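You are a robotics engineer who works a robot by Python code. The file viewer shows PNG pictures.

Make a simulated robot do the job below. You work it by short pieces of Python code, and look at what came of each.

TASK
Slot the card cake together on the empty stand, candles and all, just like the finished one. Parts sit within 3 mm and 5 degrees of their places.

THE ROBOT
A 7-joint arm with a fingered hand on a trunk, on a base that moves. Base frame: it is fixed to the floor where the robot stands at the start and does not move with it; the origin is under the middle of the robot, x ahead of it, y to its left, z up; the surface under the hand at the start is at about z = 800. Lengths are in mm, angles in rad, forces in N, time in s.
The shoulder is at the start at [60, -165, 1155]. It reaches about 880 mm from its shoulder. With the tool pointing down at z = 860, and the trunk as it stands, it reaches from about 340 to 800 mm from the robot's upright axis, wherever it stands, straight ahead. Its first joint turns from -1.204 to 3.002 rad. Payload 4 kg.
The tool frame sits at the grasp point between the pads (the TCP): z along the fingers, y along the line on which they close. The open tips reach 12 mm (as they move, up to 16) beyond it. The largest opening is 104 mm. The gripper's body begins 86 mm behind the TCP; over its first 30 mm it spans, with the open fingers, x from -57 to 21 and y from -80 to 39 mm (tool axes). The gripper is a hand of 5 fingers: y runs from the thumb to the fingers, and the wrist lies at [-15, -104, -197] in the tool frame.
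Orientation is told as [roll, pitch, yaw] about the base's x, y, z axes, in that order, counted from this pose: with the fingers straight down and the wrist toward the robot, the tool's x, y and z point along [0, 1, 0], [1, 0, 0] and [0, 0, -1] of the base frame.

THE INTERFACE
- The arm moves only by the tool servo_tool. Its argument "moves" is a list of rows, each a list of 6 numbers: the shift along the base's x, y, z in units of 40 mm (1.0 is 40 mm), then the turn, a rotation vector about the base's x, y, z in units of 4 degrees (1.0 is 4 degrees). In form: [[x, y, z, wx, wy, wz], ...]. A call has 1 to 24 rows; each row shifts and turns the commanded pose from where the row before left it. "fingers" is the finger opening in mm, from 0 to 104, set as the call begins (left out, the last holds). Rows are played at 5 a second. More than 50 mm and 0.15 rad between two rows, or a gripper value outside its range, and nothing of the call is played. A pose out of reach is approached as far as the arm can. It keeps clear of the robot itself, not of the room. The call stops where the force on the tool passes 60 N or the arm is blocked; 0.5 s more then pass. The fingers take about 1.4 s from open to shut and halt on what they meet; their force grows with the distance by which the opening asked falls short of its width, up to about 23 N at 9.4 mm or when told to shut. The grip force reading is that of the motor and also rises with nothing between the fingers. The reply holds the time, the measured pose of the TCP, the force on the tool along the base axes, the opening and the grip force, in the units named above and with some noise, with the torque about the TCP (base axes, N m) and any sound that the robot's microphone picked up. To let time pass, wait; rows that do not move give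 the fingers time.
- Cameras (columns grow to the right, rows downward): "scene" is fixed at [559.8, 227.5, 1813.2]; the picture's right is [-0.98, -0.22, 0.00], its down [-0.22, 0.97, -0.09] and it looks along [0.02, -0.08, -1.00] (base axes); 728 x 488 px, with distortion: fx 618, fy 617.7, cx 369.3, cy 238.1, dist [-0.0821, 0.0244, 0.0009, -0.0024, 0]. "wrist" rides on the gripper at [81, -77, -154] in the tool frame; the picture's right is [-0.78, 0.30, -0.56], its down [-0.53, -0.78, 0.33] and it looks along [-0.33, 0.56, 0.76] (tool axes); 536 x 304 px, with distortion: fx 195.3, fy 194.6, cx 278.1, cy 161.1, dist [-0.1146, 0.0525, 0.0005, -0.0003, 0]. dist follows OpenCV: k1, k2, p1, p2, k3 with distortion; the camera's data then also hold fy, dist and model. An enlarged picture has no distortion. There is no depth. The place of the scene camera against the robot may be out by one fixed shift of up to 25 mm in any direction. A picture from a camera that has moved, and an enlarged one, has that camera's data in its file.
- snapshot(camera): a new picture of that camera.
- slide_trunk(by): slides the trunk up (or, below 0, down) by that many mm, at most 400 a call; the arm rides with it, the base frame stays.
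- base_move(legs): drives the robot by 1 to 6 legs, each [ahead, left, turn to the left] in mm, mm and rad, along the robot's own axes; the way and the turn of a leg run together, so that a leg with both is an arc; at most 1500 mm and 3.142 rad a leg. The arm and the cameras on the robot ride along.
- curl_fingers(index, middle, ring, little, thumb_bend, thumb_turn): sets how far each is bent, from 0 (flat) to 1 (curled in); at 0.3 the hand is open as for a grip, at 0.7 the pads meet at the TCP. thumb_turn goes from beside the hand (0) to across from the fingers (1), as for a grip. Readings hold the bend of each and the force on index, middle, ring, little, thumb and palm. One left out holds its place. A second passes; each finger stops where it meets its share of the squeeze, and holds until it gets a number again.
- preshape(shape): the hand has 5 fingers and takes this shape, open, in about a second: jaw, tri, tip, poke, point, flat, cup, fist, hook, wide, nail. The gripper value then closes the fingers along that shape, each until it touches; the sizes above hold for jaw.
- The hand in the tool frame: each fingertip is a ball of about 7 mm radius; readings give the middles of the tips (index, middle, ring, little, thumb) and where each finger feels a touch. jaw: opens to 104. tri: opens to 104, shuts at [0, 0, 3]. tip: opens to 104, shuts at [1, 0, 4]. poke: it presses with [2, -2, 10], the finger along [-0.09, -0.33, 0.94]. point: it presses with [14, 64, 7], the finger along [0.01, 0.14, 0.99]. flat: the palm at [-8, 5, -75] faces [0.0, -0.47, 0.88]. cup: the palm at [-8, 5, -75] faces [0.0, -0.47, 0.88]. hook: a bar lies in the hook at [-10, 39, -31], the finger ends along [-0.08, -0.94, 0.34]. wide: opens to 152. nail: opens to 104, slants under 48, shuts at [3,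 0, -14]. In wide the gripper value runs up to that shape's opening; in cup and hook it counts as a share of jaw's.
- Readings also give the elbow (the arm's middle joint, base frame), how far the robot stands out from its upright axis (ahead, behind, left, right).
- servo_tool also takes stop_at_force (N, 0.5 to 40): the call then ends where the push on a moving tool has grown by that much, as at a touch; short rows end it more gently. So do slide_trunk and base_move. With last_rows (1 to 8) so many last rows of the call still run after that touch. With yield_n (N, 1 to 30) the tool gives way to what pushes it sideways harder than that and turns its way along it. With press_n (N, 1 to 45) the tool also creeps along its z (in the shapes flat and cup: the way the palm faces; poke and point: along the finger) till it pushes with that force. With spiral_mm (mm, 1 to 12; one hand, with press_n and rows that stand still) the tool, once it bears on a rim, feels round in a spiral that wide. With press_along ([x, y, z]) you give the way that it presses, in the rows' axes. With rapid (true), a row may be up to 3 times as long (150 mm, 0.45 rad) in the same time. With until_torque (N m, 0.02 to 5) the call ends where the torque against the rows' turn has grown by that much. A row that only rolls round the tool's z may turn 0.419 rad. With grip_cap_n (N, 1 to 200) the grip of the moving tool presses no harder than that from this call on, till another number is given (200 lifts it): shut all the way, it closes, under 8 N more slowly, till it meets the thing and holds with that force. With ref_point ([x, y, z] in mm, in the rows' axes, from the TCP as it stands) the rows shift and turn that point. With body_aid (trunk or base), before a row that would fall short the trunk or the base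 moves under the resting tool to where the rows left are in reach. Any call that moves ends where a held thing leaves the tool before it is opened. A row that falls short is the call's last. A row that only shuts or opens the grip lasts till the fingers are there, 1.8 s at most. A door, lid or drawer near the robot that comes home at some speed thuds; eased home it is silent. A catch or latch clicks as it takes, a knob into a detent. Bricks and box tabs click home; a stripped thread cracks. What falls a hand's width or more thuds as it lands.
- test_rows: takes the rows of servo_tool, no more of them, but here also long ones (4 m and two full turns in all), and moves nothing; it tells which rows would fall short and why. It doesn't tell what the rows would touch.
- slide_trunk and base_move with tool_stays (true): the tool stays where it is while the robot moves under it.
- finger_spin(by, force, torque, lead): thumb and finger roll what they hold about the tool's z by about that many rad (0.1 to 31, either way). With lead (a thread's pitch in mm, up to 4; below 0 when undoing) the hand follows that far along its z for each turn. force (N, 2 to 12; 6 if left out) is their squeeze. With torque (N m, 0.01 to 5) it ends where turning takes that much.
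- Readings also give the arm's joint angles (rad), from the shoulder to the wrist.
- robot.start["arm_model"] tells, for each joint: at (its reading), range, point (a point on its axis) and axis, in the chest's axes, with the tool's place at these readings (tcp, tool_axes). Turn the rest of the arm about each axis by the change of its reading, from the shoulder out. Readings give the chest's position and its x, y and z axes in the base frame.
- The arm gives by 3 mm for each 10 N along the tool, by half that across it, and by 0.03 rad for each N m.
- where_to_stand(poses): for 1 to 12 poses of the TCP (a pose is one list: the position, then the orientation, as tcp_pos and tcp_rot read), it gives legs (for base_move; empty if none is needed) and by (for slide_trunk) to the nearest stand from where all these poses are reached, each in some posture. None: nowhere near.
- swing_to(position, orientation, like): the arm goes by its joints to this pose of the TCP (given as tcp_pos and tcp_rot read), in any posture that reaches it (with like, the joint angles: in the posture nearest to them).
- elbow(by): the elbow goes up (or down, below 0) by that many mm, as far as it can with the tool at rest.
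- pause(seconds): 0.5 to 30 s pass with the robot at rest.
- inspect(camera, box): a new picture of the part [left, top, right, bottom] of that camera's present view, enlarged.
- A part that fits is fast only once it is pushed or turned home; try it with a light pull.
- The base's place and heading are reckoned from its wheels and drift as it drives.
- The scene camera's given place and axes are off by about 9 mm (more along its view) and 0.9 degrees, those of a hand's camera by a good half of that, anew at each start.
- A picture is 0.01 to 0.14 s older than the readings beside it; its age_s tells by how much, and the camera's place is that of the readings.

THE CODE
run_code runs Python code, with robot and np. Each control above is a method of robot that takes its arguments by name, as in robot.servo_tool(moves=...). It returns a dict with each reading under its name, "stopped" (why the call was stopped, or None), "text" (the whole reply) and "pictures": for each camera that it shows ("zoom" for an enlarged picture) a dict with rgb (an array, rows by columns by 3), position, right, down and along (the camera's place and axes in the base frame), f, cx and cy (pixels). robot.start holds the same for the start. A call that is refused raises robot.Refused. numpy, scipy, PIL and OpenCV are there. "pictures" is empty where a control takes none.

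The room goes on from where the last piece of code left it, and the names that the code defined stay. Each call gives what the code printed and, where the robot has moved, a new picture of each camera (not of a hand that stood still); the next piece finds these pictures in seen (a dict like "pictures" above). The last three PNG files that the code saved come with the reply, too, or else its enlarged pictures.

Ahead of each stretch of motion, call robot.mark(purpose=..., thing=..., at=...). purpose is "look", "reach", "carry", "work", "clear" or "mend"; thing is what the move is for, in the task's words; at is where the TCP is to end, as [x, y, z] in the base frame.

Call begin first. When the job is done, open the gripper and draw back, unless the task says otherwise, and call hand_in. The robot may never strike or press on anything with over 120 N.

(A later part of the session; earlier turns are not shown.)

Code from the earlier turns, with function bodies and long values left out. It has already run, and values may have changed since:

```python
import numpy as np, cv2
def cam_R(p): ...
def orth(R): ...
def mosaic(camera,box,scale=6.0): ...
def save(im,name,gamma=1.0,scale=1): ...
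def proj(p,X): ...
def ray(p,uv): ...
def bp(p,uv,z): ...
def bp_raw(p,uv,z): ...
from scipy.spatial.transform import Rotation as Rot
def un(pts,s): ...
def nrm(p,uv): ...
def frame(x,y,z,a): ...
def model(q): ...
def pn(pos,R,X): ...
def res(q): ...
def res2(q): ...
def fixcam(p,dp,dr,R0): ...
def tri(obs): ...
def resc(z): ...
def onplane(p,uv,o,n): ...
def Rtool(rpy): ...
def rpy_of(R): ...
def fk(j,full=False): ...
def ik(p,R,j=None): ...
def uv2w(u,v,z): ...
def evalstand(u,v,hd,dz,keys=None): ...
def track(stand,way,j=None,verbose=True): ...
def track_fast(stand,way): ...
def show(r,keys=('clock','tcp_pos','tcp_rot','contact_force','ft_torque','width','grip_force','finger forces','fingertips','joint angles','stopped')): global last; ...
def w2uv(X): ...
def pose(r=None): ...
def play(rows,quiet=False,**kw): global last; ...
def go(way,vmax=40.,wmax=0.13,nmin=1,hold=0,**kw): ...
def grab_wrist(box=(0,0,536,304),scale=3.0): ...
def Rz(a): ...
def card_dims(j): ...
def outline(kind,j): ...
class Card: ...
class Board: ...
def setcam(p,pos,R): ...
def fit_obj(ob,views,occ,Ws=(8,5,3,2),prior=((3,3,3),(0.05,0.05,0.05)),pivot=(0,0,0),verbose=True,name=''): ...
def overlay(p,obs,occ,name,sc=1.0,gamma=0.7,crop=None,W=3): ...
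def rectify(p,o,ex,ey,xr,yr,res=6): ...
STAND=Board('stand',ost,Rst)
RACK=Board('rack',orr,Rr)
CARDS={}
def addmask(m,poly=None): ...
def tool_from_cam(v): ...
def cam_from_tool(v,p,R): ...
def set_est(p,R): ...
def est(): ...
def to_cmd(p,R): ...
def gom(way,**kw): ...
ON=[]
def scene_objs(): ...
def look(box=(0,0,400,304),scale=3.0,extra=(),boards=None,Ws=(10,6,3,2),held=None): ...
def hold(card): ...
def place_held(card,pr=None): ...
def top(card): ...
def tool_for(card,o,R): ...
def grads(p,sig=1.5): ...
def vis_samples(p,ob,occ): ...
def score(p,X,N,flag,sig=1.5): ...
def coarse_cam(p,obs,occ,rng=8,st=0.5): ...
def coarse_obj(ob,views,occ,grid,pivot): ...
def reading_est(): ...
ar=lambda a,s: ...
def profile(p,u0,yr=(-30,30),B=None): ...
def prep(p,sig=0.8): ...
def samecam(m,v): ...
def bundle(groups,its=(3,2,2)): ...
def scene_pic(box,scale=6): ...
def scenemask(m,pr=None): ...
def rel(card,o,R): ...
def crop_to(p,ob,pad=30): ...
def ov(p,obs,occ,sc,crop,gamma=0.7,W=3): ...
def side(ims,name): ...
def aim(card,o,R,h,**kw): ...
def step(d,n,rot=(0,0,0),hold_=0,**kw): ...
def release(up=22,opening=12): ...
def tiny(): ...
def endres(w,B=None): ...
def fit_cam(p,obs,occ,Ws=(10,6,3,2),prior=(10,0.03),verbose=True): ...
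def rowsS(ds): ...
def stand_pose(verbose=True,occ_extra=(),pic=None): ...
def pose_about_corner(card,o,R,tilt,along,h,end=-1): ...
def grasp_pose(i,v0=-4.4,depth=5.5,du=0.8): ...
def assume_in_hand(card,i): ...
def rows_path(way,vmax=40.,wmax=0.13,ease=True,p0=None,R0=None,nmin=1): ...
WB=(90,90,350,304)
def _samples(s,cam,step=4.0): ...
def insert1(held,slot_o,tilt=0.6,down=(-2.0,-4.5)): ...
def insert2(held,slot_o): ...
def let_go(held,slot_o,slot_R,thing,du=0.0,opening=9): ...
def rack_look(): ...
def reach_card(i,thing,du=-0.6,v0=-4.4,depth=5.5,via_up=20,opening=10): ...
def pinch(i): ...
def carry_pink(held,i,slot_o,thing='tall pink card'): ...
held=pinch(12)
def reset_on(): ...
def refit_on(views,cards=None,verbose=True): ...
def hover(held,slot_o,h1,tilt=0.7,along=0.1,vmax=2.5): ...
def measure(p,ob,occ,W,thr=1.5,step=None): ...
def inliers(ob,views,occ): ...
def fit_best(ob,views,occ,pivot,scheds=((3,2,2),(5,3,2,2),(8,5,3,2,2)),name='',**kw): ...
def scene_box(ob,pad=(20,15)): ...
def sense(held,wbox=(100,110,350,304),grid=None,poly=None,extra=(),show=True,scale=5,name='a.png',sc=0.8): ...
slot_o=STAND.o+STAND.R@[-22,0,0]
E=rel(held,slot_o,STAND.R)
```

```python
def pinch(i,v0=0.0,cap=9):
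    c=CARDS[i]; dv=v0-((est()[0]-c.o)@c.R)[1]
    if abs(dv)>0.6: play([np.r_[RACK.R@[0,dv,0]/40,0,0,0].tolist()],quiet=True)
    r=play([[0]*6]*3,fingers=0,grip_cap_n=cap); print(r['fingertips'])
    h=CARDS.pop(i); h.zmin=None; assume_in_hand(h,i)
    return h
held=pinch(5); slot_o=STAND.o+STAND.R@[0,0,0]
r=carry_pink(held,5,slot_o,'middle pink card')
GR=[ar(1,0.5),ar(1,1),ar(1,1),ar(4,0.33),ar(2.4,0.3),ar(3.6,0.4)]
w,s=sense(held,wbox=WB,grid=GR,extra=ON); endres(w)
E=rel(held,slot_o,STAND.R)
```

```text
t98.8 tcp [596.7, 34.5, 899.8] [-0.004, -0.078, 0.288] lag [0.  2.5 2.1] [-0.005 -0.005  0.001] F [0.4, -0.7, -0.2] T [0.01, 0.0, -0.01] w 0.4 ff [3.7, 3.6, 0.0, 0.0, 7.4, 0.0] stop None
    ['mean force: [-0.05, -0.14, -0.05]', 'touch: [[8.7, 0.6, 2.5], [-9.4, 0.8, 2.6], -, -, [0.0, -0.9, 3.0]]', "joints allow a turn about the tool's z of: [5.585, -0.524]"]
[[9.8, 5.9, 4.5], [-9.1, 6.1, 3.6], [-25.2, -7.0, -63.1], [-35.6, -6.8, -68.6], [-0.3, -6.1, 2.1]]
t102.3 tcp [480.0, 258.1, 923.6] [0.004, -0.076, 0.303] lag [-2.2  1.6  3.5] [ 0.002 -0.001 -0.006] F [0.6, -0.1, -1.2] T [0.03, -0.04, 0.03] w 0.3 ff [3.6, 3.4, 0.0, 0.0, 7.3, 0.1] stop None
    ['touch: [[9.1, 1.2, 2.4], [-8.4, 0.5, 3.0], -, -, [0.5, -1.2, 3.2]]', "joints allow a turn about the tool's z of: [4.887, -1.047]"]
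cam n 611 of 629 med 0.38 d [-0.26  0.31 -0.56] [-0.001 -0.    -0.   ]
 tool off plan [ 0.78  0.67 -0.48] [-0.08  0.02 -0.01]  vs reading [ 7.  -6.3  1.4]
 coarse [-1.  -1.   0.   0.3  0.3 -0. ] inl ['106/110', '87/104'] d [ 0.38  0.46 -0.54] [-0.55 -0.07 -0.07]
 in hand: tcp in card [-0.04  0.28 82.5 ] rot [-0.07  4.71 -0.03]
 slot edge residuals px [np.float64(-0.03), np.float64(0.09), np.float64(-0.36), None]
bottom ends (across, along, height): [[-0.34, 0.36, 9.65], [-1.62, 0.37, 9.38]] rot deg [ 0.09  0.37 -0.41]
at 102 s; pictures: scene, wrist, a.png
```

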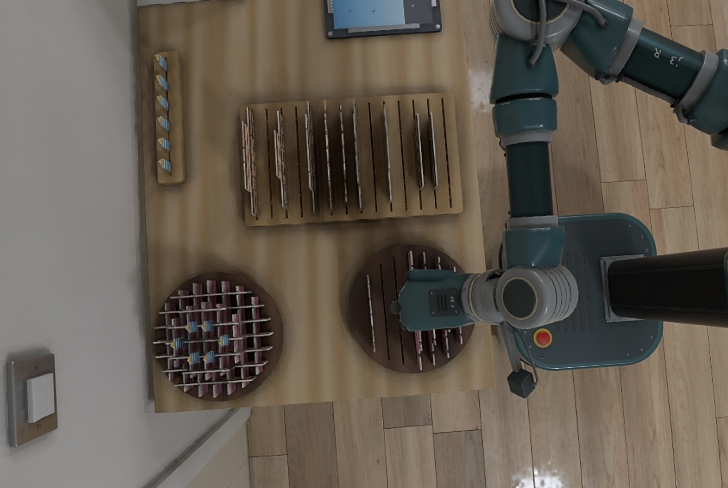

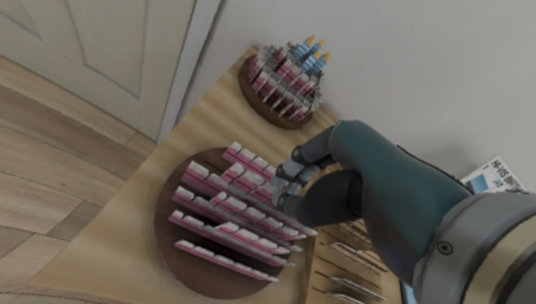

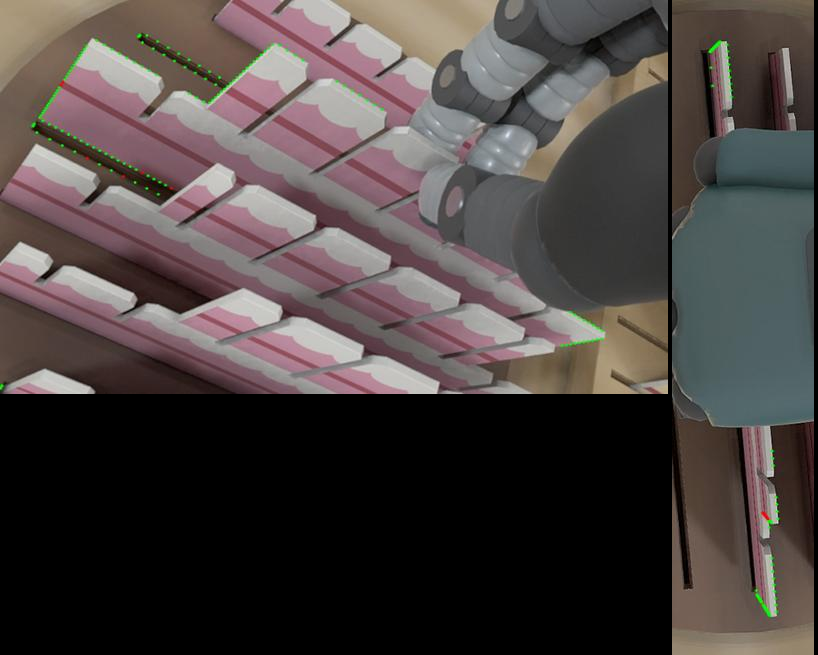

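```python
WB=(110,100,390,304)
refit_on([w,s])
hover(held,slot_o,1.3,tilt=0.7,along=0.15)
w,s=sense(held,wbox=WB,extra=ON,scale=6); endres(w); E=rel(held,slot_o,STAND.R)
```

```text
P [66.   -0.11  0.01] [ 0.   -0.47 -0.  ]
  P [-66.    -0.54   0.08] [ 0.   -0.03 -0.16]
  P [-43.92   0.27   0.07] [-0.   -0.12 -0.06]
  P [-21.95   0.25  -0.03] [ 0.01 -0.09 -0.04]
bottom ends (across, along, height): [[-0.34, 0.36, 9.65], [-1.62, 0.37, 9.38]] rot deg [ 0.09  0.37 -0.41]
t103.2 tcp [481.2, 257.9, 917.0] [0.013, -0.083, 0.313] lag [-1.7  2.4  4. ] [ 0.    -0.002 -0.003] F [-0.3, -0.7, 0.3] T [-0.04, -0.02, 0.0] w 0.3 ff [3.6, 3.6, 0.0, 0.0, 7.2, 0.1] stop None
    ['touch: [[9.8, 1.0, 2.7], [-8.6, 1.4, 2.5], -, -, [-0.5, -0.6, 2.9]]', "joints allow a turn about the tool's z of: [5.061, -1.047]"]
cam n 682 of 713 med 0.28 d [-0.82  0.04  0.18] [-0.001 -0.002  0.002]
 tool off plan [ 1.01 -0.6   0.44] [-0.09 -0.07  0.13]  vs reading [ 7.7 -7.4  1.3]
 card inl ['104/106', '118/133'] d [-0.19 -0.02  0.39] [0.01 0.04 0.06]
 in hand: tcp in card [ 0.15  0.29 82.12] rot [-0.05  4.75  0.04]
 slot edge residuals px [np.float64(-0.04), np.float64(0.11), np.float64(-0.25), None]
bottom ends (across, along, height): [[0.59, -0.6, 4.15], [1.18, -0.59, 2.24]] rot deg [ 0.62 -0.04  0.19]
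at 103 s; pictures: scene, wrist, a.png
```

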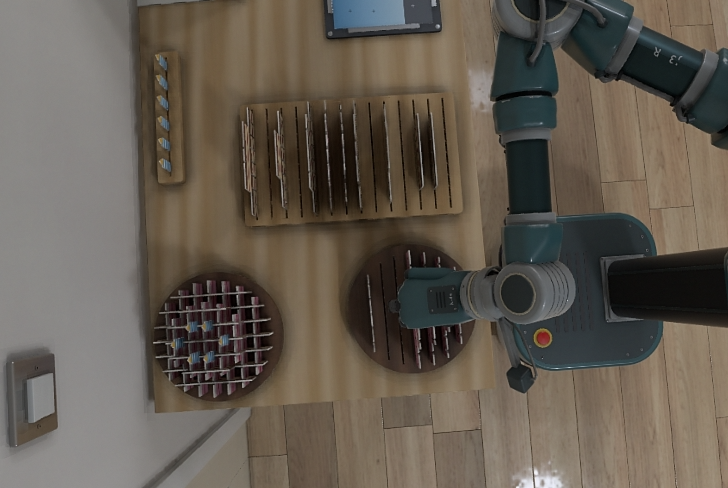

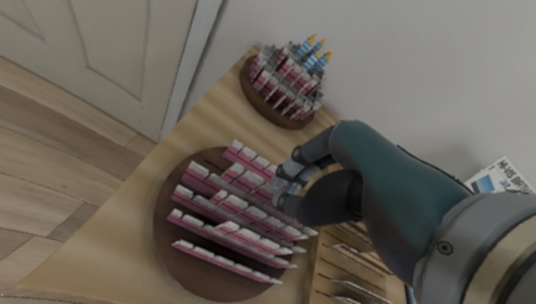

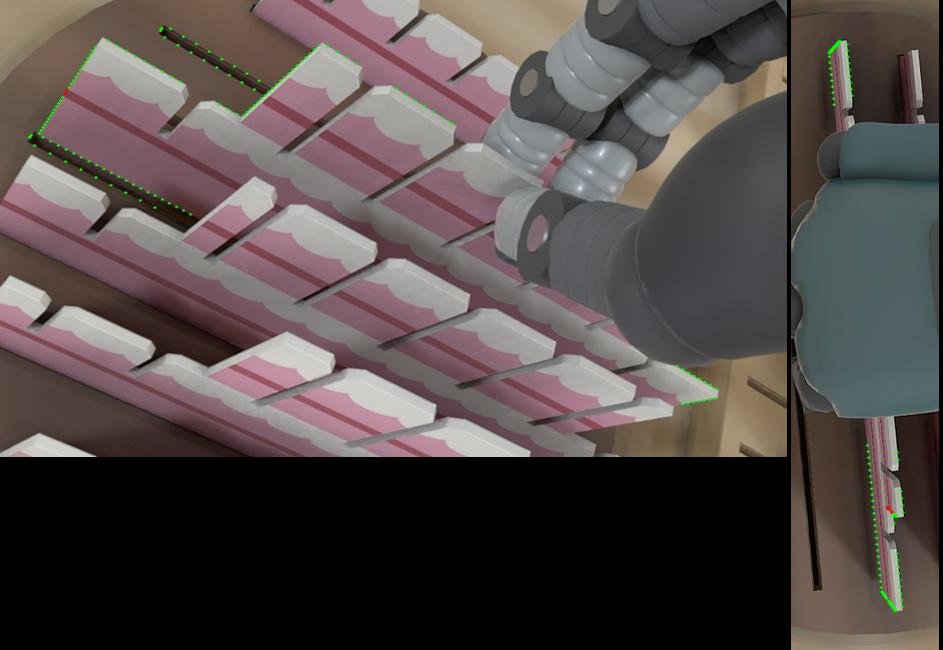

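```python
JLOG=[]
def good(E): return abs(E[1,0])<0.55 and abs(E[0,0])<0.8 and -0.5<E[1,1]<0.7
def settle_and_insert(held,slot_o,E,tries=2,tilt=0.7):
    global w,s
    for k in range(tries):
        if good(E): break
        hover(held,slot_o,max(0.8,min(E[1,2]-0.8,1.2)),tilt=tilt,along=0.15,vmax=1.5)
        w,s=sense(held,wbox=WB,extra=ON,scale=6); E=rel(held,slot_o,STAND.R)
    if not good(E) and not (abs(E[:,0]).max()<0.9 and abs(E[1,1])<0.9): print('not aligned'); return E
    insert1(held,slot_o,tilt=tilt,down=(-2.2,-4.8))
    w,s=sense(held,wbox=WB,extra=ON,scale=6); E=rel(held,slot_o,STAND.R); return E
E=settle_and_insert(held,slot_o,E,tries=1)
```

```text
bottom ends (across, along, height): [[0.59, -0.6, 4.15], [1.18, -0.59, 2.24]] rot deg [ 0.62 -0.04  0.19]
t103.9 tcp [481.1, 257.7, 914.2] [0.013, -0.083, 0.313] lag [-0.8  1.9  2.2] [-0.001 -0.003  0.001] F [0.5, -0.1, -0.8] T [0.02, -0.02, 0.01] w 1.4 ff [3.8, 3.5, 0.0, 0.0, 7.4, 0.0] stop None
    ['touch: [[8.3, 1.1, 2.9], [-8.6, 1.4, 2.9], -, -, [-1.0, -0.6, 3.5]]', "joints allow a turn about the tool's z of: [5.061, -1.047]"]
cam n 685 of 713 med 0.27 d [-0.4  -0.11 -1.17] [-0.001 -0.001  0.003]
 tool off plan [-0.23 -0.3  -1.  ] [-0.08 -0.03  0.16]  vs reading [ 6.7 -7.2  2.2]
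 card inl ['100/103', '92/109'] d [-0.14 -0.49  0.04] [ 0.51 -0.75  0.95]
 in hand: tcp in card [ 0.35  0.82 82.08] rot [0.5  3.99 0.96]
bottom ends (across, along, height): [[-0.87, -0.01, 3.04], [2.55, 0.05, -0.41]] rot deg [ 1.13 -0.79  1.1 ]
not aligned
at 104 s; pictures: scene, wrist, a.png
```

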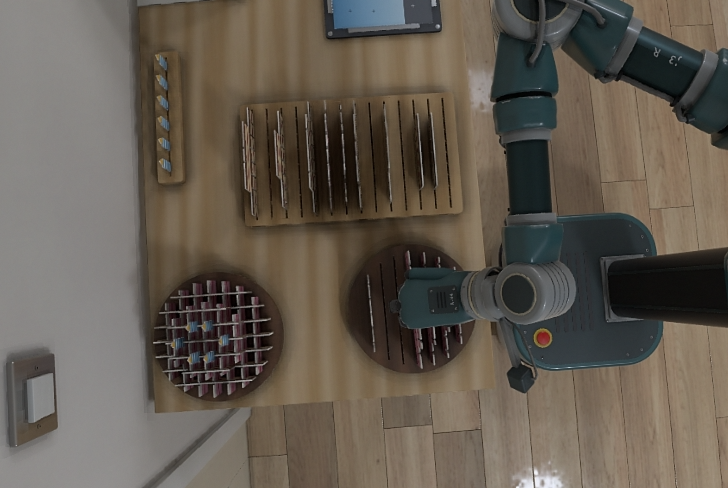

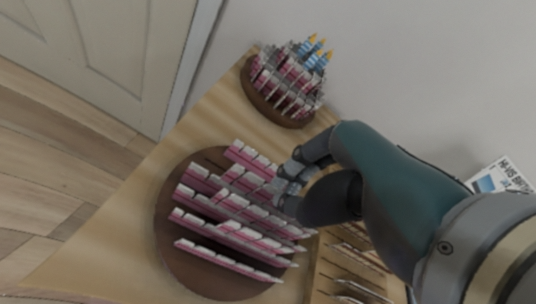

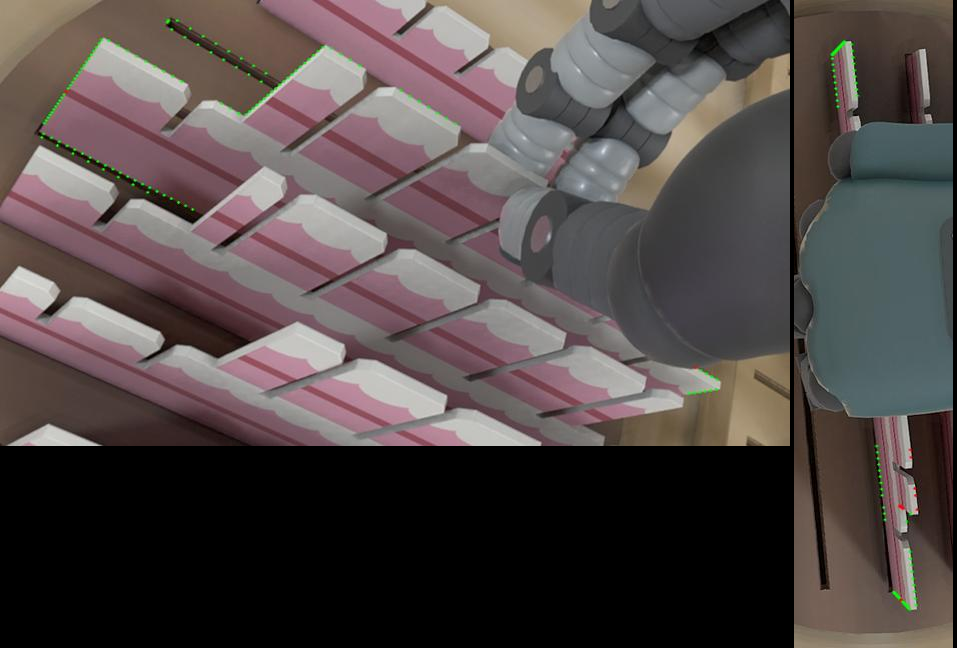

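```python
def dip(held,slot_o,tilt=0.9,h0=1.3,h1=-3.0):
    way=[pose_about_corner(held,slot_o,STAND.R,tilt,0.3,h0+0.6),pose_about_corner(held,slot_o,STAND.R,tilt,0.25,h0-0.3),pose_about_corner(held,slot_o,STAND.R,tilt,0.0,h1)]
    r=gom(way,vmax=1.4,wmax=0.012,stop_at_force=2.5)
    if r['stopped']: set_est(*reading_est())
    held.zmin=823.
dip(held,slot_o)
w,s=sense(held,wbox=WB,extra=ON,scale=6); E=rel(held,slot_o,STAND.R)
```

```text
t105.7 tcp [480.8, 257.6, 910.3] [0.01, -0.067, 0.294] lag [-1.4  1.3  1.2] [-0.    -0.     0.001] F [-0.5, 0.5, 1.1] T [-0.02, -0.04, -0.01] w 1.4 ff [3.8, 3.6, 0.0, 0.0, 7.5, 0.0] stop None
    ['touch: [[8.0, 1.1, 2.5], [-9.0, 0.8, 3.2], -, -, [-0.6, -0.4, 3.1]]', "joints allow a turn about the tool's z of: [4.887, -1.047]"]
cam n 687 of 715 med 0.27 d [ 0.04  0.11 -0.65] [-0.002  0.001  0.001]
 tool off plan [-0.57 -0.31 -0.65] [-0.1   0.09  0.07]  vs reading [ 6.9 -7.1  2.5]
 card inl ['76/78', '73/85'] d [-0.11  0.04  0.23] [ 1.   -0.45  0.06]
 in hand: tcp in card [ 0.48  0.84 81.84] rot [1.51 3.55 0.98]
bottom ends (across, along, height): [[-0.32, 1.06, 0.75], [0.07, 1.14, -4.78]] rot deg [ 1.8  -0.36  0.12]
at 106 s; pictures: scene, wrist, a.png
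```

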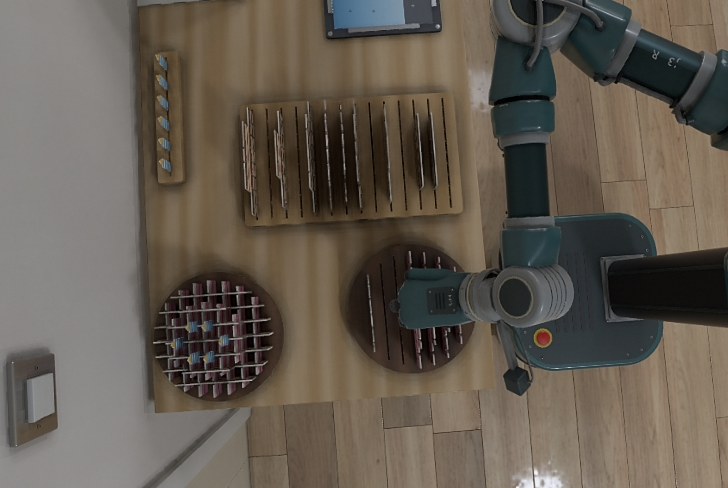

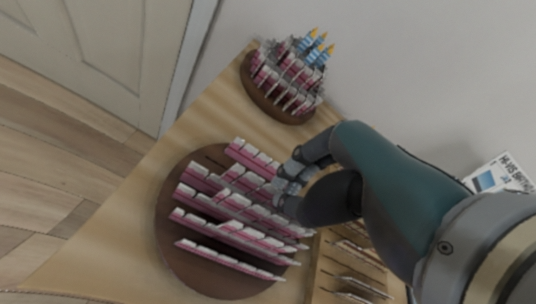

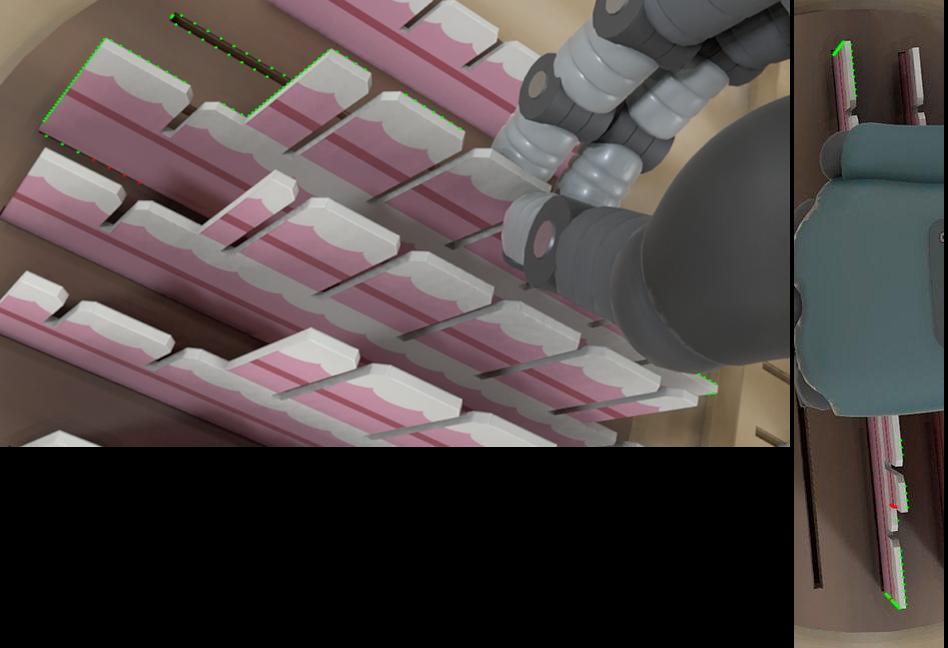

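```python
def tip_in(held,slot_o,h=None):
    E=rel(held,slot_o,STAND.R); t=np.degrees(np.arctan2(E[0,2]-E[1,2],2*card_dims(held.j)[0])); h=h or min(E[1,2],-4.5)
    way=[pose_about_corner(held,slot_o,STAND.R,t,-0.45,E[1,2]),pose_about_corner(held,slot_o,STAND.R,0.1,-0.45,h-0.5)]
    r=gom(way,vmax=1.3,wmax=0.012,stop_at_force=2.5)
    if r['stopped']: set_est(*reading_est())
tip_in(held,slot_o)
w,s=sense(held,wbox=WB,extra=ON,scale=6); E=rel(held,slot_o,STAND.R)
```

```text
bottom ends (across, along, height): [[-0.32, 1.06, 0.75], [0.07, 1.14, -4.78]] rot deg [ 1.8  -0.36  0.12]
t107.3 tcp [480.5, 258.3, 908.2] [-0.016, -0.058, 0.293] lag [-2.   0.7  2.2] [ 0.002  0.004 -0.   ] F [-0.9, -0.7, -0.1] T [0.04, 0.0, 0.02] w 1.4 ff [3.8, 3.6, 0.0, 0.1, 7.4, 0.0] stop None
    ['touch: [[8.5, 0.7, 3.0], [-9.8, 1.0, 2.7], -, -, [-1.5, -0.8, 3.8]]', "joints allow a turn about the tool's z of: [4.887, -1.047]"]
cam n 699 of 732 med 0.27 d [ 1.35 -0.96  0.6 ] [ 0.005  0.005 -0.002]
 tool off plan [-0.48  0.53 -0.21] [ 0.34  0.17 -0.09]  vs reading [ 6.9 -6.2  1.3]
 card inl ['73/74', '76/92'] d [ 0.03  0.   -0.04] [-0.15 -0.35  0.07]
 in hand: tcp in card [ 0.47  0.83 81.88] rot [1.36 3.19 1.05]
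bottom ends (across, along, height): [[-0.16, 0.38, -4.94], [-0.21, 0.38, -5.81]] rot deg [ 0.28 -0.18 -0.02]
at 107 s; pictures: scene, wrist, a.png
```

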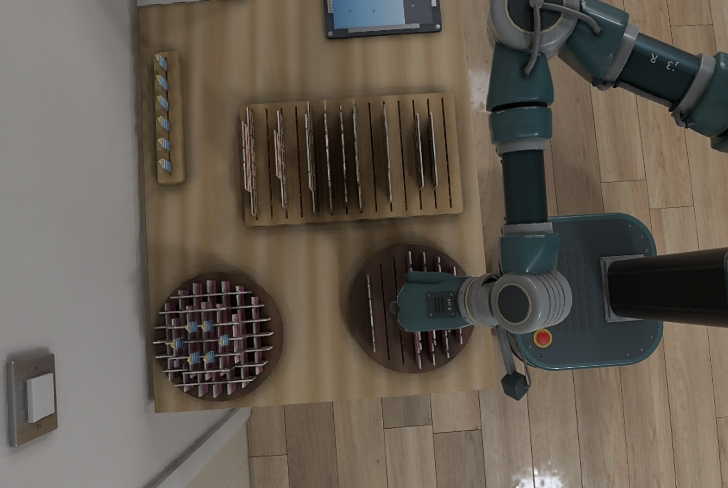

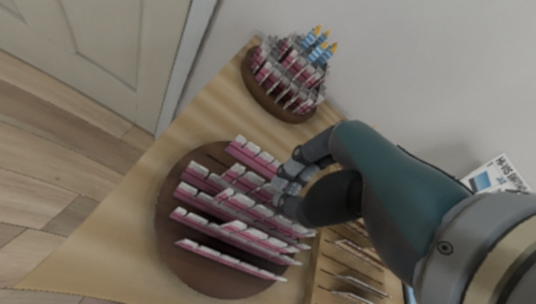

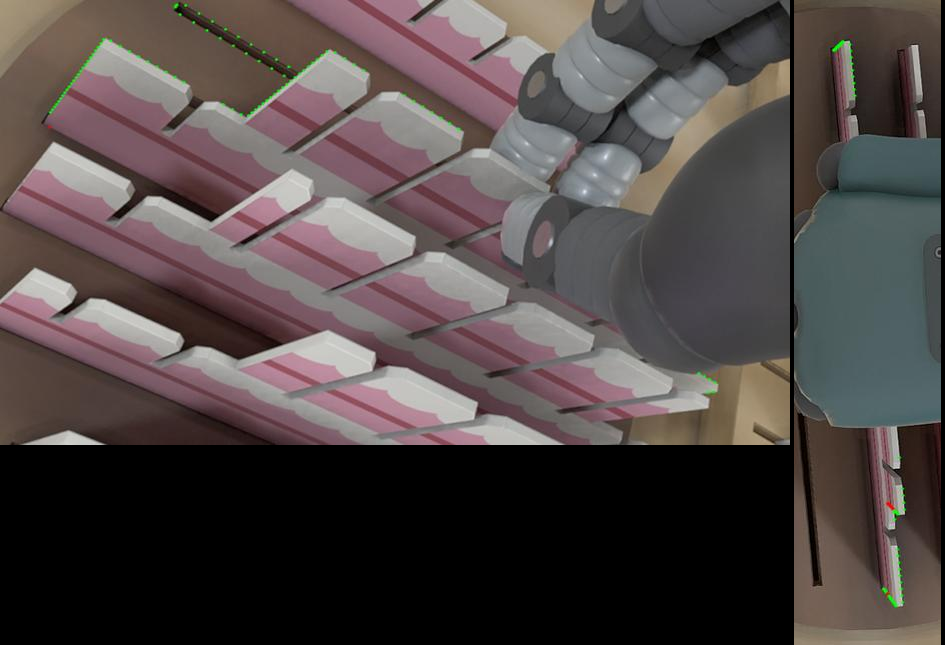

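```python
r=insert2(held,slot_o)
w,s=sense(held,wbox=WB,extra=ON,scale=5,show=False); E=rel(held,slot_o,STAND.R)
assert E[:,2].max()<-8.5
let_go(held,slot_o,STAND.R,'middle pink card',du=1.5,opening=8)
v=reach_card(8,'tall pink card',v0=0.0,depth=5.5,du=-0.4,opening=None)
```

```text
bottom ends (across, along, height): [[-0.16, 0.38, -4.94], [-0.21, 0.38, -5.81]] rot deg [ 0.28 -0.18 -0.02]
t108.4 tcp [481.4, 259.4, 904.7] [-0.022, -0.058, 0.293] lag [-1.6  1.7  3.3] [ 0.002  0.001 -0.001] F [0.3, 0.3, -0.1] T [-0.04, 0.05, -0.01] w 1.4 ff [3.8, 3.7, 0.1, 0.0, 7.6, 0.1] stop None
    ['touch: [[7.5, 0.9, 2.0], [-8.8, 0.9, 2.8], -, -, [-1.0, -1.7, 2.5]]', "joints allow a turn about the tool's z of: [4.887, -1.047]"]
cam n 695 of 731 med 0.25 d [-0.03  0.62 -2.41] [-0.003 -0.002 -0.   ]
 tool off plan [0.64 0.   0.94] [-0.17 -0.05 -0.02]  vs reading [ 7.  -6.9  1.1]
 card inl ['70/72', '68/88'] d [-0.06  0.03 -0.04] [ 0.09  0.48 -0.01]
 in hand: tcp in card [ 0.5   0.81 81.92] rot [1.44 3.67 1.04]
bottom ends (across, along, height): [[-0.01, -0.2, -9.21], [-0.13, -0.2, -8.96]] rot deg [-0.08  0.43 -0.04]
t110.6 tcp [484.0, 260.0, 926.8] [-0.023, -0.058, 0.291] lag [-0.4  1.8  3.4] [ 0.001  0.    -0.003] F [1.1, 1.4, -0.6] T [0.01, 0.01, 0.04] w 8.7 ff [0.0, 0.0, 0.1, 0.0, 0.0, 0.0] stop None
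    ["joints allow a turn about the tool's z of: [4.887, -1.047]"]
t112.8 tcp [665.1, 53.7, 915.6] [0.001, -0.078, 0.289] lag [-0.   1.6 -0. ] [-0.001  0.001  0.   ] F [0.8, -0.3, 0.0] T [0.01, -0.02, -0.01] w 8.7 ff [0.0, 0.1, 0.0, 0.0, 0.0, 0.0] stop None
    ["joints allow a turn about the tool's z of: [5.585, -0.349]"]
stand coarse [ 0.2 -0.   0.   0.   0.  -0.3] inl ['113/139'] d [-0.18 -0.05  0.  ] [ 0.   -0.    0.29]
stand moved since start [-0.18  1.24 -0.  ] [ 0.  -0.  -0.6]
  P [-21.98   0.28  -0.05] [ 0.  -0.1  0. ]
  P [0.06 0.13 0.  ] [-0.   -0.14  0.  ]
cam n 1150 of 1211 med 0.32 d [-0.61 -1.67 -0.93] [-0.    -0.001 -0.001]
target inl ['55/64'] d [ 0.03 -0.5   0.02] [-0.58  0.02 -0.27]
    [-0.06 -0.53 -2.5 ] [-0.22 -1.85 -0.26] tips [[7.9, 9.9, 3.9], [-7.3, 10.4, 3.9], [-0.5, -11.8, 2.9]]
t114.4 tcp [662.2, 56.3, 900.7] [0.0, -0.082, 0.287] lag [-2.3  1.8  0.7] [-0.    -0.003 -0.   ] F [-0.3, 0.5, 0.2] T [-0.02, 0.02, 0.01] w 8.7 ff [0.0, 0.0, 0.1, 0.0, 0.0, 0.0] stop None
    ["joints allow a turn about the tool's z of: [5.585, -0.349]"]
cam n 1080 of 1132 med 0.34 d [-1.28  1.08  0.93] [-0.001 -0.002  0.   ]
off target [-0.7   1.17  1.2 ]
at 114 s; pictures: scene, wrist, a.png
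```

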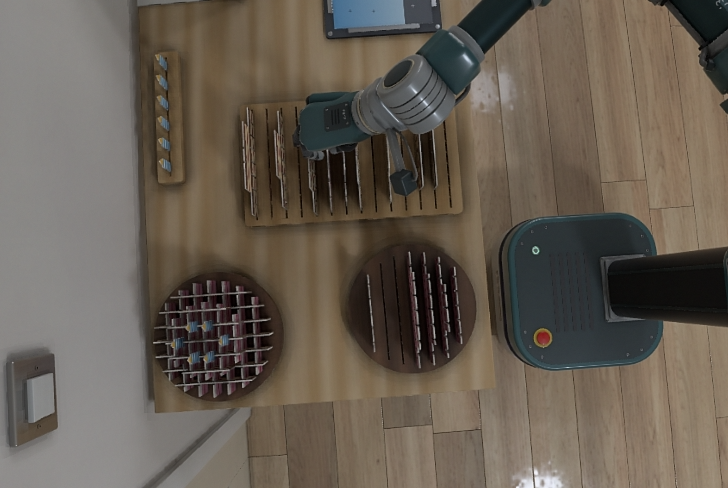

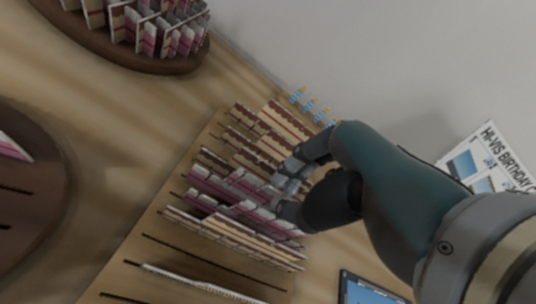

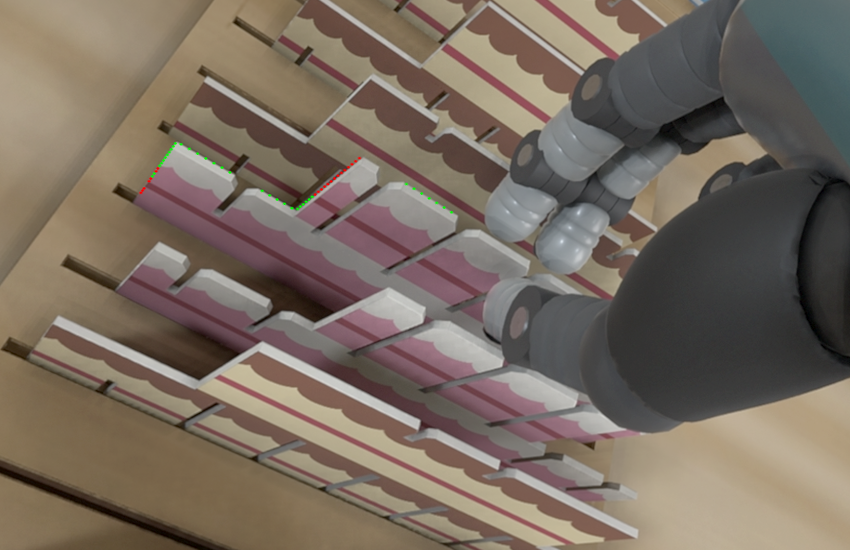

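```python
def pinch(i,v0=0.0,depth=5.8,cap=9,du=0.0):
    gp,Rg=grasp_pose(i,v0=v0,du=du,depth=depth); d=gp-est()[0]
    if np.abs(d@RACK.R).max()>0.6: play([np.r_[d/40,0,0,0].tolist()],quiet=True)
    r=play([[0]*6]*3,fingers=0,grip_cap_n=cap); print(r['fingertips'])
    h=CARDS.pop(i); h.zmin=None; assume_in_hand(h,i)
    return h
held=pinch(8); slot_o=STAND.o+STAND.R@[22,0,0]
r=carry_pink(held,8,slot_o)
w,s=sense(held,wbox=WB,grid=GR,extra=ON); E=rel(held,slot_o,STAND.R)
refit_on([w,s],verbose=False)
hover(held,slot_o,2.2,tilt=1.0,along=0.6)
w,s=sense(held,wbox=WB,extra=ON,scale=6); endres(w); E=rel(held,slot_o,STAND.R)
```

```text
t116.4 tcp [665.2, 55.2, 899.5] [0.0, -0.082, 0.287] lag [-0.6  1.5  1. ] [-0.    -0.003 -0.   ] F [0.1, 0.8, -0.6] T [0.03, 0.01, -0.03] w 0.2 ff [4.6, 3.7, 0.0, 0.0, 8.5, 0.1] stop None
    ['mean force: [0.2, -0.15, 0.11]', 'touch: [[8.0, 0.3, 4.3], [-9.1, -0.2, 3.1], -, -, [-0.4, -1.8, 3.5]]', "joints allow a turn about the tool's z of: [5.585, -0.349]"]
[[7.5, 5.0, 4.1], [-8.8, 5.1, 4.8], [-24.3, -7.7, -63.1], [-35.9, -7.3, -67.8], [-0.2, -6.8, 3.4]]
t119.9 tcp [502.8, 266.2, 923.8] [0.0, -0.082, 0.305] lag [-0.4  1.4  2.5] [-0.    -0.003 -0.005] F [-0.1, 0.2, -0.1] T [0.01, -0.02, -0.01] w 0.2 ff [4.2, 3.7, 0.0, 0.0, 8.2, 0.0] stop None
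    ['touch: [[7.5, -0.1, 3.4], [-9.3, 0.5, 2.5], -, -, [-0.9, -2.5, 2.9]]', "joints allow a turn about the tool's z of: [5.061, -1.047]"]
cam n 776 of 814 med 0.35 d [-0.29  0.5  -0.21] [-0.002 -0.001 -0.002]
 tool off plan [-0.04 -0.8   0.04] [-0.13 -0.04 -0.1 ]  vs reading [ 6.7 -8.   1.9]
 coarse [ 1.  -1.  -1.   1.9  2.4  1.6] inl ['63/100', '73/123'] d [-0.76 -0.18  1.9 ] [ 0.06 -0.3  -0.13]
 in hand: tcp in card [-0.65  1.68 81.55] rot [2.16 6.68 1.36]
bottom ends (across, along, height): [[-3.05, 1.26, 14.18], [0.05, 1.39, 8.22]] rot deg [1.99 1.94 1.08]
bottom ends (across, along, height): [[-3.05, 1.26, 14.18], [0.05, 1.39, 8.22]] rot deg [1.99 1.94 1.08]
t121.2 tcp [499.8, 266.4, 916.4] [-0.019, -0.112, 0.289] lag [-1.7  1.4  2.6] [-0.004 -0.    -0.004] F [-0.1, 0.0, 0.3] T [0.01, 0.03, 0.02] w 0.2 ff [4.1, 3.9, 0.0, 0.1, 8.3, 0.0] stop None
    ['touch: [[8.3, 0.0, 2.9], [-9.3, 0.1, 4.3], -, -, [-1.2, -1.8, 2.8]]', "joints allow a turn about the tool's z of: [4.887, -1.047]"]
cam n 780 of 827 med 0.32 d [0.53 0.43 0.13] [-0.004  0.004  0.002]
 tool off plan [-0.16  0.64 -0.17] [-0.13  0.29  0.12]  vs reading [ 7.6 -7.3  1.7]
 card inl ['94/95', '99/115'] d [-1.65  0.72 -0.42] [-0.76 -2.04  0.19]
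 in hand: tcp in card [ 1.13  0.9  81.92] rot [1.44 4.63 1.55]
 slot edge residuals px [None, np.float64(0.91), np.float64(-0.09), None]
bottom ends (across, along, height): [[0.43, 0.59, 3.34], [1.3, 0.6, 3.0]] rot deg [ 0.12 -1.75  0.29]
at 121 s; pictures: scene, wrist, a.png
```

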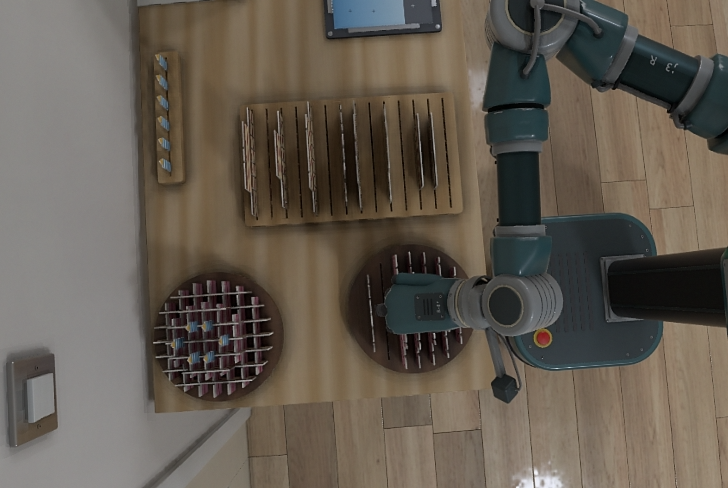

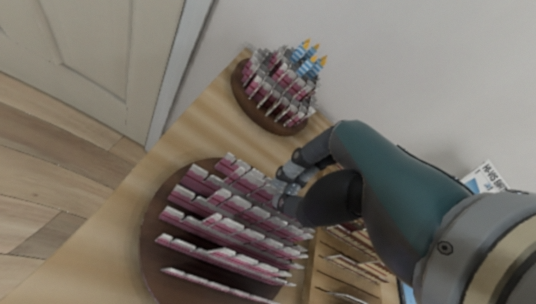

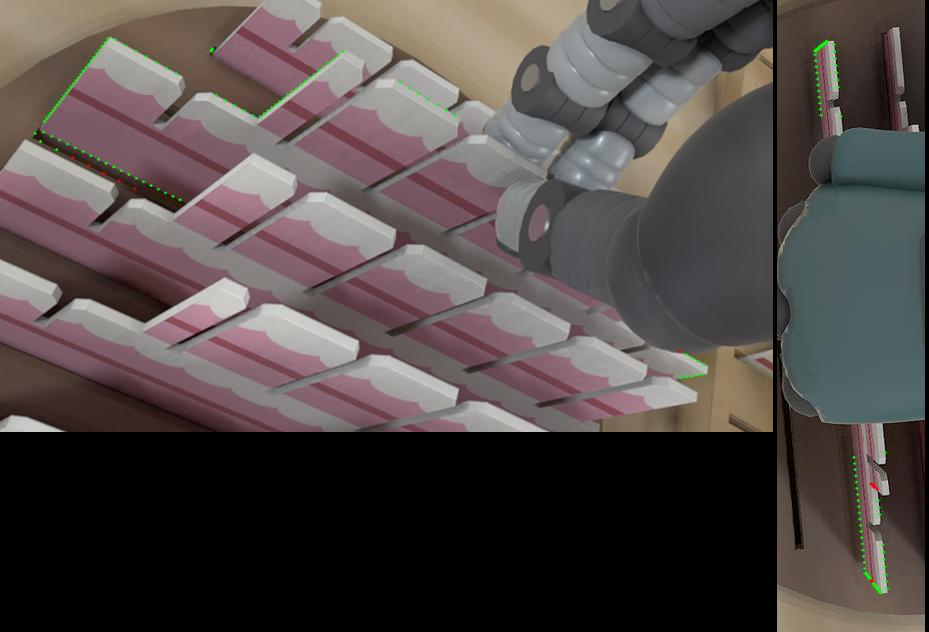

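```python
def dip(held,slot_o,tilt=1.0,h0=1.3,h1=-3.0,along=0.6):
    way=[pose_about_corner(held,slot_o,STAND.R,tilt,along,h0+0.6),pose_about_corner(held,slot_o,STAND.R,tilt,along,h0-0.3),pose_about_corner(held,slot_o,STAND.R,tilt,along-0.4,h1)]
    r=gom(way,vmax=1.4,wmax=0.012,stop_at_force=2.5)
    if r['stopped']: set_est(*reading_est())
    held.zmin=823.
dip(held,slot_o)
w,s=sense(held,wbox=WB,extra=ON,scale=6); E=rel(held,slot_o,STAND.R)
```

```text
t123.0 tcp [502.8, 265.7, 911.9] [-0.003, -0.09, 0.287] lag [-1.1  1.8  2.8] [ 0.    -0.008  0.   ] F [0.6, 0.2, -0.2] T [-0.02, 0.01, -0.01] w 0.2 ff [4.2, 3.8, 0.1, 0.0, 8.2, 0.0] stop None
    ['touch: [[7.5, -0.2, 2.4], [-8.9, 0.1, 3.2], -, -, [-1.4, -2.2, 2.7]]', "joints allow a turn about the tool's z of: [5.061, -1.047]"]
cam n 761 of 807 med 0.31 d [-1.74 -1.15 -4.17] [ 0.003 -0.007  0.005]
 tool off plan [ 0.21  0.64 -0.48] [ 0.03 -0.45  0.29]  vs reading [ 7.  -7.1  1. ]
 card inl ['73/74', '61/91'] d [-0.13  0.04  0.27] [-0.23  0.48 -0.18]
 in hand: tcp in card [ 1.23  0.85 81.65] rot [1.2  5.11 1.38]
bottom ends (across, along, height): [[-0.12, 0.55, -0.53], [0.22, 0.57, -2.93]] rot deg [0.81 0.04 0.11]
at 123 s; pictures: scene, wrist, a.png
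```

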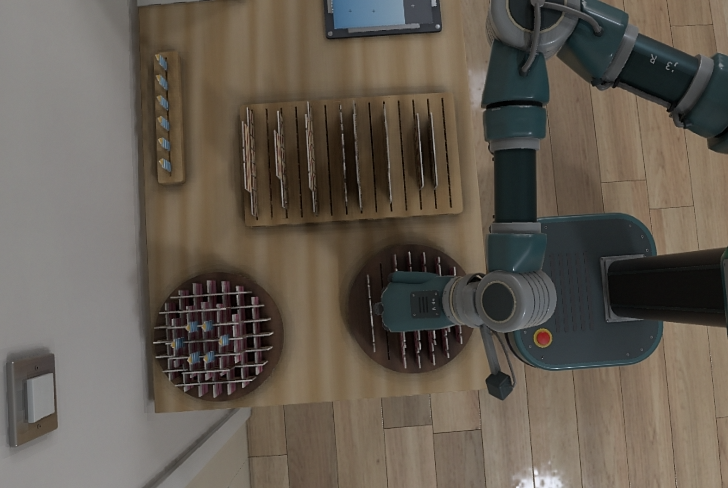

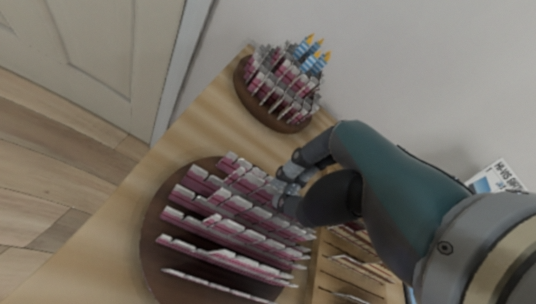

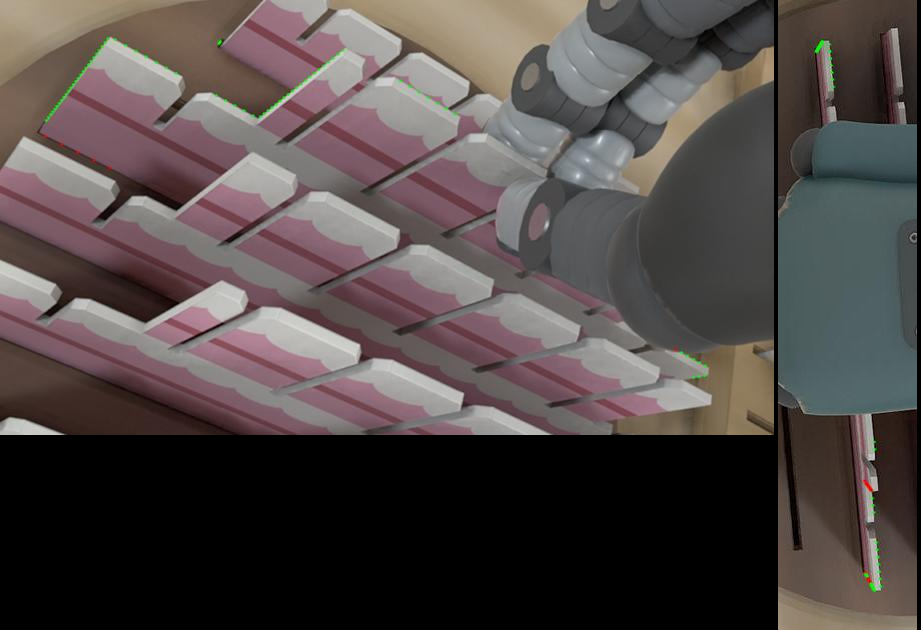

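```python
tip_in(held,slot_o,h=-5.0)
w,s=sense(held,wbox=WB,extra=ON,scale=6); E=rel(held,slot_o,STAND.R)
assert E[:,2].max()<-3
r=insert2(held,slot_o)
w,s=sense(held,wbox=WB,extra=ON,scale=5,show=False); E=rel(held,slot_o,STAND.R)
assert E[:,2].max()<-8.5
let_go(held,slot_o,STAND.R,'tall pink card',du=1.5,opening=8)
v=reach_card(7,'last pink card',v0=0.0,depth=6.0,du=-0.9,opening=None)
```

```text
bottom ends (across, along, height): [[-0.12, 0.55, -0.53], [0.22, 0.57, -2.93]] rot deg [0.81 0.04 0.11]
t124.4 tcp [502.7, 265.6, 906.2] [-0.012, -0.086, 0.279] lag [-1.   1.6  0.7] [ 0.002 -0.003 -0.006] F [0.4, 0.7, -0.9] T [-0.04, -0.02, 0.01] w 0.2 ff [4.2, 3.9, 0.1, 0.0, 8.1, 0.0] stop None
    ['touch: [[8.4, -0.3, 3.0], [-8.7, -0.1, 3.3], -, -, [-1.2, -2.8, 2.3]]', "joints allow a turn about the tool's z of: [5.061, -1.047]"]
cam n 764 of 814 med 0.31 d [ 1.41 -0.36  0.74] [ 0.004  0.005 -0.007]
 tool off plan [ 0.29  0.09 -0.1 ] [ 0.32  0.2  -0.43]  vs reading [ 7.2 -6.7  3. ]
 card inl ['68/69', '43/67'] d [-0.22  0.09  0.39] [ 0.09 -0.1   0.42]
 in hand: tcp in card [ 1.45  0.77 81.26] rot [1.31 5.   1.79]
bottom ends (across, along, height): [[-0.05, 0.39, -4.29], [-0.1, 0.39, -5.82]] rot deg [ 0.51  0.1  -0.02]
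bottom ends (across, along, height): [[-0.05, 0.39, -4.29], [-0.1, 0.39, -5.82]] rot deg [ 0.51  0.1  -0.02]
t125.9 tcp [502.9, 266.4, 901.8] [-0.017, -0.084, 0.281] lag [-0.6  2.1  1.2] [ 0.005  0.002 -0.005] F [-0.6, 0.1, 1.6] T [0.02, -0.02, 0.0] w 0.2 ff [4.9, 3.7, 0.0, 0.0, 9.0, 0.1] stop None
    ['touch: [[8.1, -1.4, 3.3], [-7.8, -0.3, 3.0], -, -, [-1.2, -1.9, 3.2]]', "joints allow a turn about the tool's z of: [5.061, -1.047]"]
cam n 752 of 805 med 0.23 d [0.49 0.14 0.4 ] [0.    0.003 0.   ]
 tool off plan [-0.57 -0.49  0.  ] [0.06 0.18 0.01]  vs reading [ 6.5 -7.9  2.5]
 card inl ['60/60', '54/78'] d [-0.01 -0.06 -0.5 ] [ 0.14 -0.64  0.06]
 in hand: tcp in card [ 1.51  0.84 81.77] rot [1.46 4.36 1.84]
bottom ends (across, along, height): [[0.01, -0.35, -10.22], [0.2, -0.35, -10.81]] rot deg [ 0.2  -0.46  0.06]
t128.4 tcp [503.2, 266.0, 925.3] [-0.017, -0.085, 0.281] lag [-1.8  1.3  2.7] [ 0.005  0.001 -0.005] F [0.8, -0.8, 0.4] T [0.01, 0.0, -0.02] w 8.1 ff [0.0, 0.1, 0.0, 0.1, 0.0, 0.0] stop None
    ["joints allow a turn about the tool's z of: [4.887, -1.047]"]
t130.4 tcp [640.0, 47.5, 917.5] [-0.005, -0.081, 0.29] lag [-1.3  1.9  1.5] [-0.003 -0.003 -0.004] F [0.1, -0.3, -0.4] T [0.02, 0.02, 0.01] w 8.2 ff [0.0, 0.0, 0.0, 0.1, 0.0, 0.0] stop None
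    ["joints allow a turn about the tool's z of: [5.585, -0.349]"]
stand coarse [ 0.2  0.3  0.   0.   0.  -0.3] inl ['45/75'] d [-0.3  -0.35  0.  ] [ 0.   -0.    0.33]
stand moved since start [-0.27  1.2   0.  ] [ 0.   -0.   -0.56]
  P [0.18 0.23 0.03] [-0.   -0.15 -0.  ]
  P [22.13 -0.41 -0.02] [-0.   -0.15  0.07]
cam n 1194 of 1250 med 0.34 d [-0.28 -1.69 -0.43] [-0.001 -0.    -0.001]
target inl ['60/60'] d [0.01 0.06 0.01] [ 0.04 -0.01  0.02]
    [-0.08 -0.02 -2.42] [ 0.39 -2.01  0.01] tips [[8.7, 10.6, 3.7], [-8.3, 11.1, 3.1], [0.4, -12.0, 3.2]]
t131.9 tcp [641.7, 48.6, 899.6] [0.003, -0.078, 0.288] lag [-0.4  1.4  2. ] [-0.001 -0.002 -0.004] F [0.7, 0.4, -0.3] T [0.03, -0.01, -0.01] w 8.2 ff [0.0, 0.0, 0.0, 0.1, 0.1, 0.0] stop None
    ["joints allow a turn about the tool's z of: [5.585, -0.349]"]
cam n 1140 of 1187 med 0.35 d [0.23 0.21 0.81] [ 0.004 -0.001  0.001]
off target [0.69 0.71 0.74]
at 132 s; pictures: scene, wrist, a.png
```

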